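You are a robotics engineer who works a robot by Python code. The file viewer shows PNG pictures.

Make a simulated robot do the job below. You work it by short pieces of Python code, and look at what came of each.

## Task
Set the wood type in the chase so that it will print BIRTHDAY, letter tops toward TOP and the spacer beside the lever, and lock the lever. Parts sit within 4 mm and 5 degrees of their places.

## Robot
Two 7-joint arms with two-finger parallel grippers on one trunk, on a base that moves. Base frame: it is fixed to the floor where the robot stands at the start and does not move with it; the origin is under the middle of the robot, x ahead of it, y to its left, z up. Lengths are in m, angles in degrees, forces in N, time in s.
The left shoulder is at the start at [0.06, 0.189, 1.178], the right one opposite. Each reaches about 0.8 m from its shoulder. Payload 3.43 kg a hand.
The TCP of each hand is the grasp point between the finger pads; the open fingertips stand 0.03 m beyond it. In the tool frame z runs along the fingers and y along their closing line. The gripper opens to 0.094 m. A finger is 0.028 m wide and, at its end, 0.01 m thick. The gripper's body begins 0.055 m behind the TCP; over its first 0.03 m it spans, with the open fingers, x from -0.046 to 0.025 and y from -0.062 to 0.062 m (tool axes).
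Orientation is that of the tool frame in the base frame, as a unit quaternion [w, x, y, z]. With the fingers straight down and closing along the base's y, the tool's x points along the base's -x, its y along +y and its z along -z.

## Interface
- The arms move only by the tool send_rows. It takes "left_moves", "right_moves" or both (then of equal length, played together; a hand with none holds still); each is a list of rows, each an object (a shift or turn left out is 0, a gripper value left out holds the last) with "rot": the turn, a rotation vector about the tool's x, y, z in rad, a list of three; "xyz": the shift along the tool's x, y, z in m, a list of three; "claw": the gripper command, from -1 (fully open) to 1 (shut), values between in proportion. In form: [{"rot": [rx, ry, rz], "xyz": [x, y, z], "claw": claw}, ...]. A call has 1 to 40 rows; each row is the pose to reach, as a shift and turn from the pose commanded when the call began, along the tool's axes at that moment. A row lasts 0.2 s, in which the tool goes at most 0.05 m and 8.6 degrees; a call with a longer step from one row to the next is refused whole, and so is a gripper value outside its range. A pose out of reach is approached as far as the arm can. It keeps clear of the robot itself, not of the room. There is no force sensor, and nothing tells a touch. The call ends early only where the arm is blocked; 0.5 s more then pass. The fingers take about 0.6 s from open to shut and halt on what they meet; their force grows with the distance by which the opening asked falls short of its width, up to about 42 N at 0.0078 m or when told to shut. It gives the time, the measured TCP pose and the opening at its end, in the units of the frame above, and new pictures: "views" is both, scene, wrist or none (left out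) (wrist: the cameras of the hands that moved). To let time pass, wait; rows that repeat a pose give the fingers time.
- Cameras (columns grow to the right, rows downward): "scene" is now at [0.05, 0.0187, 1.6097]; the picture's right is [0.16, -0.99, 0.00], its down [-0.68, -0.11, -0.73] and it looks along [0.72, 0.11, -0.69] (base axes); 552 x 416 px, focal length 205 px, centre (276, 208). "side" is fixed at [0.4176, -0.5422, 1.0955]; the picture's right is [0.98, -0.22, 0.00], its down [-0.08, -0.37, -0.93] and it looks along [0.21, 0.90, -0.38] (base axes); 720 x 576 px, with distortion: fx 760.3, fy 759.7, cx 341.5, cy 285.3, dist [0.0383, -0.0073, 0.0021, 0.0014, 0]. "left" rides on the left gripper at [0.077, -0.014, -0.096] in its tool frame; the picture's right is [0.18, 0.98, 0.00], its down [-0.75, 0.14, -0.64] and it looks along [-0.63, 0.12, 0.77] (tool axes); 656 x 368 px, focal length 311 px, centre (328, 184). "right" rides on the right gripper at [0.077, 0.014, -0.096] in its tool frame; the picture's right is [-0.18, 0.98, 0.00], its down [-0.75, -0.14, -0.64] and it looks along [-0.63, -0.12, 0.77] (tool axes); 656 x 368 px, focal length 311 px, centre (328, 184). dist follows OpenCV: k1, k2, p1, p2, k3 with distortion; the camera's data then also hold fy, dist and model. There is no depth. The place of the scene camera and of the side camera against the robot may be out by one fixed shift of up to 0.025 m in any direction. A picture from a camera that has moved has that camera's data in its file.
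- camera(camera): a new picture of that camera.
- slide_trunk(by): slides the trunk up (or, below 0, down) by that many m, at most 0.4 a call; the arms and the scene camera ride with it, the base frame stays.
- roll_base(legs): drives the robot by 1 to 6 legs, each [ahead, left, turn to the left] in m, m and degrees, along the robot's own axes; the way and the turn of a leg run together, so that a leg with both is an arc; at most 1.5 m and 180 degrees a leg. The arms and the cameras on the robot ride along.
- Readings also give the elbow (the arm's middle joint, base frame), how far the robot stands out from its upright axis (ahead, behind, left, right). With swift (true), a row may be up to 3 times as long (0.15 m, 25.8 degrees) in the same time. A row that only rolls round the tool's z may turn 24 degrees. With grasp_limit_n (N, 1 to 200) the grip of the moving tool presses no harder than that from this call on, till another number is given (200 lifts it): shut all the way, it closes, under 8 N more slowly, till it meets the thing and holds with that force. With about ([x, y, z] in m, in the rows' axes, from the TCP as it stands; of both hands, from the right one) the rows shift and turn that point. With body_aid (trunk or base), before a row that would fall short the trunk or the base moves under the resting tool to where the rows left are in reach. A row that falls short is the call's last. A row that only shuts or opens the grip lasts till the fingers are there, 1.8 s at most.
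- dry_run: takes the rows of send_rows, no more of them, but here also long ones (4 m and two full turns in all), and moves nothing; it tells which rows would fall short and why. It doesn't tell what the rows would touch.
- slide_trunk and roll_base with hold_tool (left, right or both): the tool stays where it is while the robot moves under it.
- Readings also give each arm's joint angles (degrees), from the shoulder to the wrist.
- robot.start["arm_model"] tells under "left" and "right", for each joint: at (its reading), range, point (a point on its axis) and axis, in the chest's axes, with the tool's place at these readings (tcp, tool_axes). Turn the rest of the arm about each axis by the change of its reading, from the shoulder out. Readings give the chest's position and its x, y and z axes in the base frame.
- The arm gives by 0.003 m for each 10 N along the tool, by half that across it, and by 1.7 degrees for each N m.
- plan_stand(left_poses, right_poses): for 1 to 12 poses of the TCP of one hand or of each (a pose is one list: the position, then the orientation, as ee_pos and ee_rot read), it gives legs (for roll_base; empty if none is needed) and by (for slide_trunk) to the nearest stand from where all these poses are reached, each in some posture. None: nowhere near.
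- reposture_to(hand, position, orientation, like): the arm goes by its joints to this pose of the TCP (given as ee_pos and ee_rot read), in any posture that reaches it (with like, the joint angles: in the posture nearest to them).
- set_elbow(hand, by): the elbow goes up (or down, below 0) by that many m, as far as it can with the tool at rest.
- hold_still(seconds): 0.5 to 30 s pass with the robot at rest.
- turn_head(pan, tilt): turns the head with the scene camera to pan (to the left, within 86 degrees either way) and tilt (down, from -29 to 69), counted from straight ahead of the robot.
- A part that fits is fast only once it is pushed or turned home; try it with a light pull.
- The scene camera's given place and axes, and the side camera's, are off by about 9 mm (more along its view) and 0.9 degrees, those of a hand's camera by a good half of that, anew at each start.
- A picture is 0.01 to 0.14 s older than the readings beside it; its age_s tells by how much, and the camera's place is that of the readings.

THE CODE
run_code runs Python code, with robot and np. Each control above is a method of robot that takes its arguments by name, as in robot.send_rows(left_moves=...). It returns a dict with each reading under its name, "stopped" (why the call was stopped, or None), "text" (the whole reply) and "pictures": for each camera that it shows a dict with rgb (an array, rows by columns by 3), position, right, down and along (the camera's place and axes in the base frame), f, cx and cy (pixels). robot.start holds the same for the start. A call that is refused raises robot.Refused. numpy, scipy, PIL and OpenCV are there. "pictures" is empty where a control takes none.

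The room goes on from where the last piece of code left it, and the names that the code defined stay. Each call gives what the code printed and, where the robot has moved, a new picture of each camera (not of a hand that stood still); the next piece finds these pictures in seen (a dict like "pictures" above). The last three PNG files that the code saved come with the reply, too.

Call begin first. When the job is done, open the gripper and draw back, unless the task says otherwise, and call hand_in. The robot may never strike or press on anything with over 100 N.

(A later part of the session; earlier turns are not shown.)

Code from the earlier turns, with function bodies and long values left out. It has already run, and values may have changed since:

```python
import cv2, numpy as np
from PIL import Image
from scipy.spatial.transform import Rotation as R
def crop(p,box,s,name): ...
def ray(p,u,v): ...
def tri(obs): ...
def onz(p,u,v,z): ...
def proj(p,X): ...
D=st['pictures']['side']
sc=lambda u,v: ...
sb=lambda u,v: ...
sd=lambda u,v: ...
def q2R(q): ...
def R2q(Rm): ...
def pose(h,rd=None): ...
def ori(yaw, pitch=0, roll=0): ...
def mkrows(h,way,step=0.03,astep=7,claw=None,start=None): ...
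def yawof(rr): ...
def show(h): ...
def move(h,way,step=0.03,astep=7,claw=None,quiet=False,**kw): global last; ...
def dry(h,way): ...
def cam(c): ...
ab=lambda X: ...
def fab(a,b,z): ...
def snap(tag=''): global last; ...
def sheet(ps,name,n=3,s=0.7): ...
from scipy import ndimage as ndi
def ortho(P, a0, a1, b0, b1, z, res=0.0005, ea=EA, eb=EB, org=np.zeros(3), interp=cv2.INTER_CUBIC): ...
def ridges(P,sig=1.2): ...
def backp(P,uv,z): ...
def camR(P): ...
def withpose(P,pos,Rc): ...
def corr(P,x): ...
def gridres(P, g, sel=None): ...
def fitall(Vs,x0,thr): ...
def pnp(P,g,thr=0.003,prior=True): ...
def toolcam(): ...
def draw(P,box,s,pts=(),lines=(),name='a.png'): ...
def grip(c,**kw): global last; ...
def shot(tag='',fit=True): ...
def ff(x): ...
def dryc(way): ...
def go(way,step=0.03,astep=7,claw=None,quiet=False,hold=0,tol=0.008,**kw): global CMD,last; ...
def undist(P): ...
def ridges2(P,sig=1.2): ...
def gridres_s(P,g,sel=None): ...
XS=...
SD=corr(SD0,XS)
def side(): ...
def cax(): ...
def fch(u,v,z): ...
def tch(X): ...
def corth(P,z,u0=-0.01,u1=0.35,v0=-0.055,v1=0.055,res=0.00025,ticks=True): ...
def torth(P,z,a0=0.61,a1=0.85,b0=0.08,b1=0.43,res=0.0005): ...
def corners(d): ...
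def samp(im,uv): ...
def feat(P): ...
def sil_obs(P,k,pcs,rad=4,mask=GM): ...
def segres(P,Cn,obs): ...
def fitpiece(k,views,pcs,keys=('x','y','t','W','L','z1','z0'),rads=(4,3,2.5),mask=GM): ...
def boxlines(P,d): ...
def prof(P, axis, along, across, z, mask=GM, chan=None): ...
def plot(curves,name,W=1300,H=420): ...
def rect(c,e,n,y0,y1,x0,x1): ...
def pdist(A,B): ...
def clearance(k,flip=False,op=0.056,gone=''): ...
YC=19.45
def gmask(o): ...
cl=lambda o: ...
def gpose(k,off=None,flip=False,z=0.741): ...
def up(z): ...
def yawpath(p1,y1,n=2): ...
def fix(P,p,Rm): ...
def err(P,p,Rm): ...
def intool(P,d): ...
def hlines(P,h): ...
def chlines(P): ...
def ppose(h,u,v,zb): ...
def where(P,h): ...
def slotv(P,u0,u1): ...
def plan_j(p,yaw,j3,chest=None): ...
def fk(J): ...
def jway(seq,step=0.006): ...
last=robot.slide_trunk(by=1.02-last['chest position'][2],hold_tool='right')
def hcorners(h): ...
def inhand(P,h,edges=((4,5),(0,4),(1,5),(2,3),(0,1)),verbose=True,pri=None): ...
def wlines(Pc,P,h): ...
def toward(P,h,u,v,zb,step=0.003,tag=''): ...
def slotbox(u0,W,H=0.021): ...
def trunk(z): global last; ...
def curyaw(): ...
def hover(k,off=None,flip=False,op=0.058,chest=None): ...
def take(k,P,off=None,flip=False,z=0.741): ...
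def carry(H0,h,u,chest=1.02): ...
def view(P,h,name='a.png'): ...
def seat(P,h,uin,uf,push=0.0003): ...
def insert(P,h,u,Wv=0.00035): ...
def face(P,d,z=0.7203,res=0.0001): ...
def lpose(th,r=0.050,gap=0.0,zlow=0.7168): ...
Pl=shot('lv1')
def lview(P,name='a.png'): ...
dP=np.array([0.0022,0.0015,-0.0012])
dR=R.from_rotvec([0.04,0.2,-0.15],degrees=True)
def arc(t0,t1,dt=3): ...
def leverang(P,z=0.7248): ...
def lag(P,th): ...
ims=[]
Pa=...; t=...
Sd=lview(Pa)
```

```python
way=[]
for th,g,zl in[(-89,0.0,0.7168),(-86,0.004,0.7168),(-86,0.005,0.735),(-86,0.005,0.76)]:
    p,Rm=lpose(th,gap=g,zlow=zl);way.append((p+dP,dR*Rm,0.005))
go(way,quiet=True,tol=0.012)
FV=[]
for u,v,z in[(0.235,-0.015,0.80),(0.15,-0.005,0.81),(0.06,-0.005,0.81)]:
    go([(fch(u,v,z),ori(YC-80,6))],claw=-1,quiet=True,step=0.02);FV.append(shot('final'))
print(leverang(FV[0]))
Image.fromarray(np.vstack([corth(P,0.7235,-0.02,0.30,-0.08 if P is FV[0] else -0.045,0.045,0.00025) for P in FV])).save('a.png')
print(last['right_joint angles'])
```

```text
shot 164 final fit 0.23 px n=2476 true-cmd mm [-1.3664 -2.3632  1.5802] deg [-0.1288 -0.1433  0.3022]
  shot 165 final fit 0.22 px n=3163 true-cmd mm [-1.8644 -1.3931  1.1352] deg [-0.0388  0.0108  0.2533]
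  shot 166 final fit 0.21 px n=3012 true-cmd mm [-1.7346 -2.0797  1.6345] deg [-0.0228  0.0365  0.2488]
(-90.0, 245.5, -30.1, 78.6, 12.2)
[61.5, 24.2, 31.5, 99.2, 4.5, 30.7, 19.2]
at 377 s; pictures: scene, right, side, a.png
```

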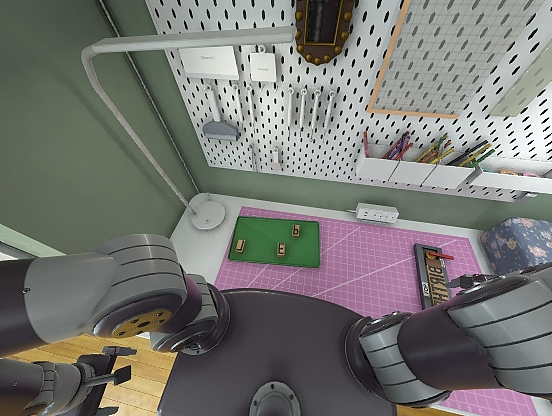

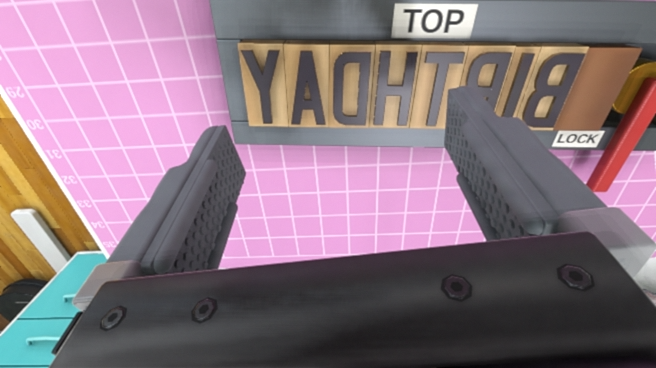

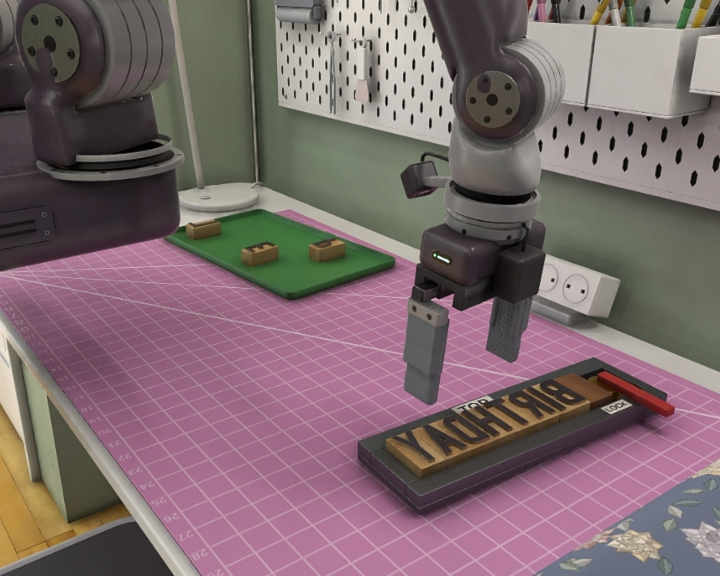

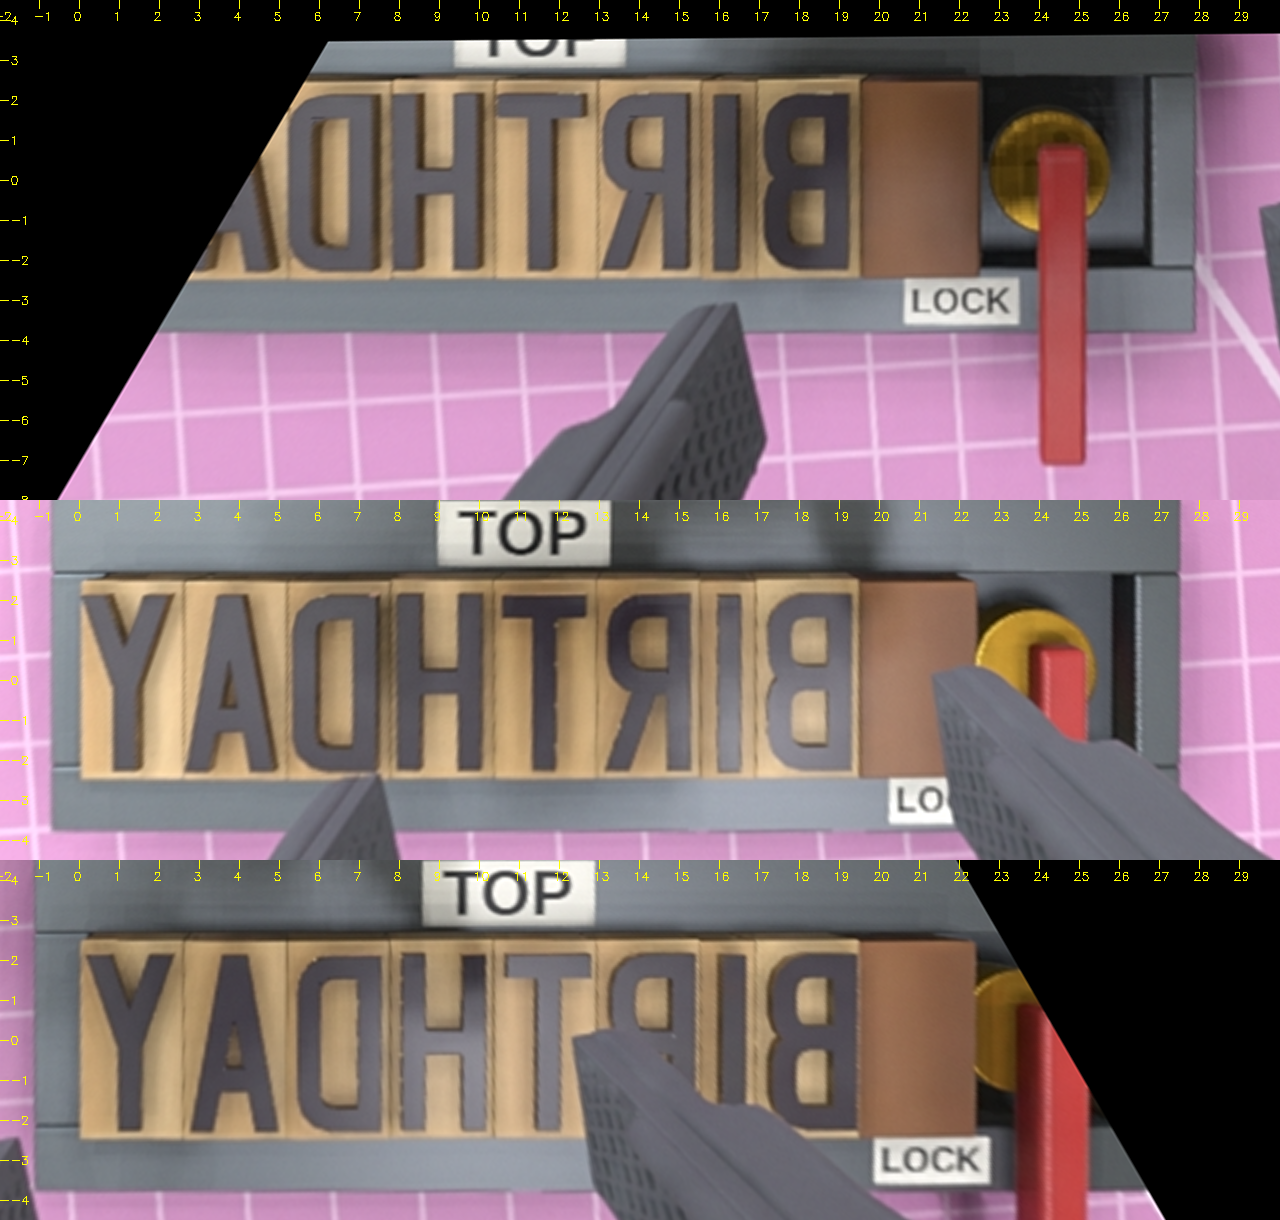

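```python
go([(fch(0.06,0.0,0.86),ori(YC-60)),(fab(0.56,-0.22,0.92),ori(YC-40))],step=0.025)
last=robot.hold_still(seconds=3)
Sd=cam('side');print(last['right_opening'],last['left_opening'],leverang(corr(undist(Sd),XS)))
Image.fromarray(np.hstack([D['rgb'],Sd['rgb']])).save('a.png')
im=corth(FV[1],0.7245,-0.01,0.23,-0.035,0.045,0.00025,ticks=False)
Image.fromarray(np.ascontiguousarray(im[:,::-1])).save('b.png')
```

```text
read-cmd mm [-2.254  -3.4853  3.    ] deg [ 0.2051 -0.1537  0.1556] open 0.0939 J [53.5, -2.4, 28.1, 118.7, 0.3, 35.6, -9.0] elbow [ 0.4473 -0.0724] 1.3268
0.0939 0.0939 (-96.7, 242.9, -36.1, 86.5, 21.4)
at 382 s; pictures: scene, right, side, a.png, b.png
```

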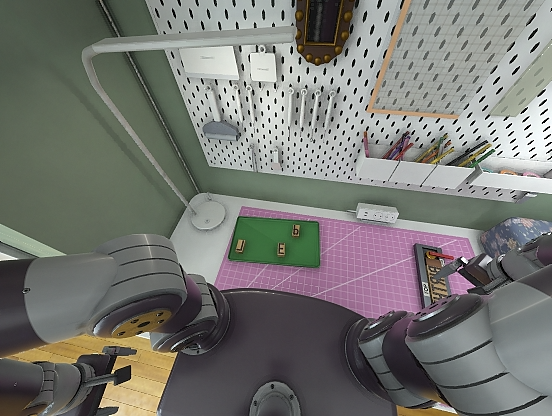

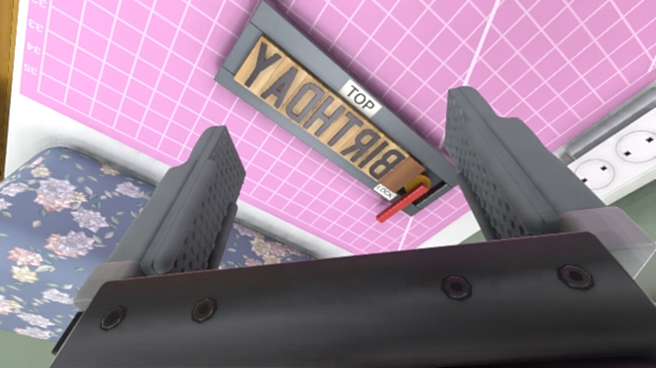

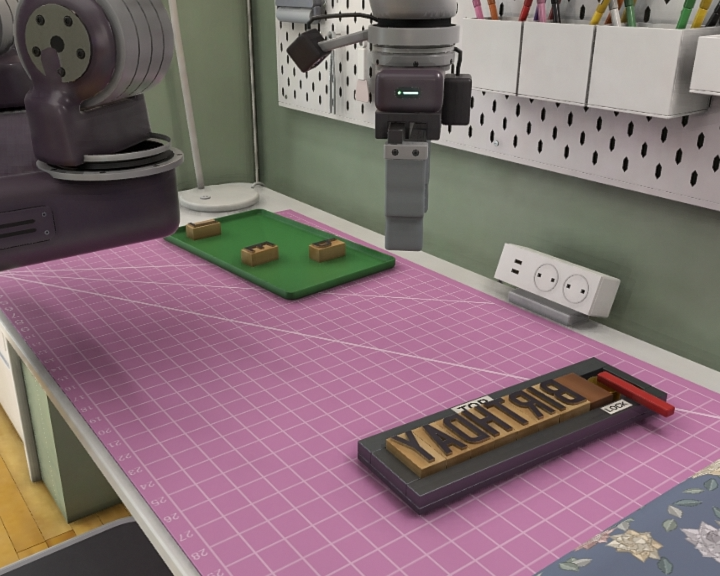

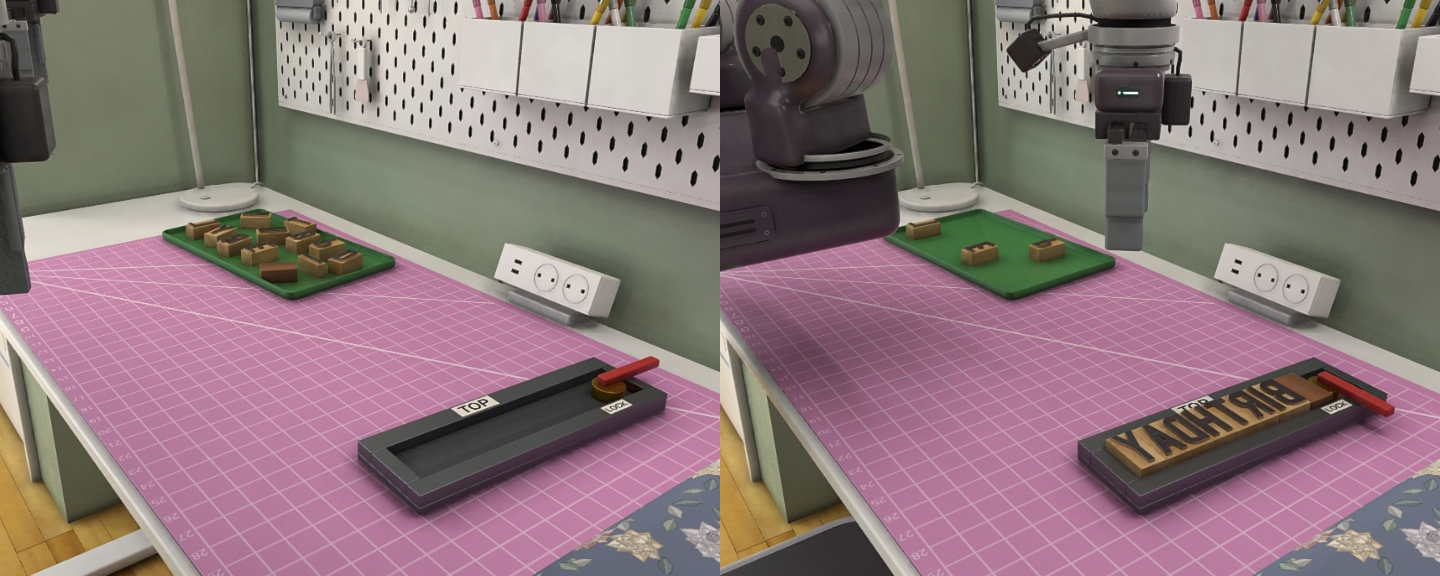

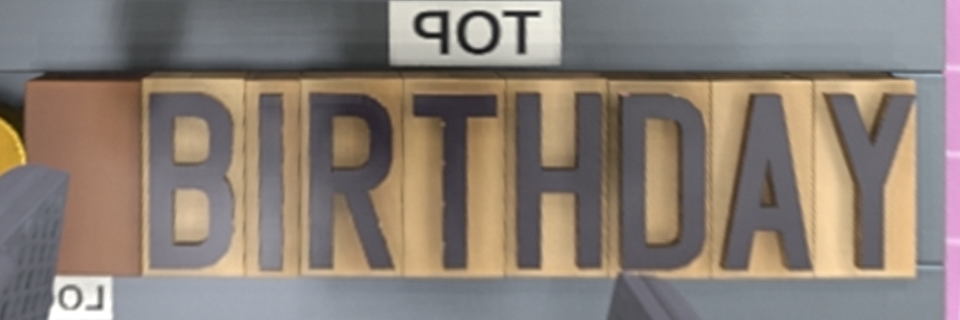

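Request:
hand_in()

```text
Handed in.
```

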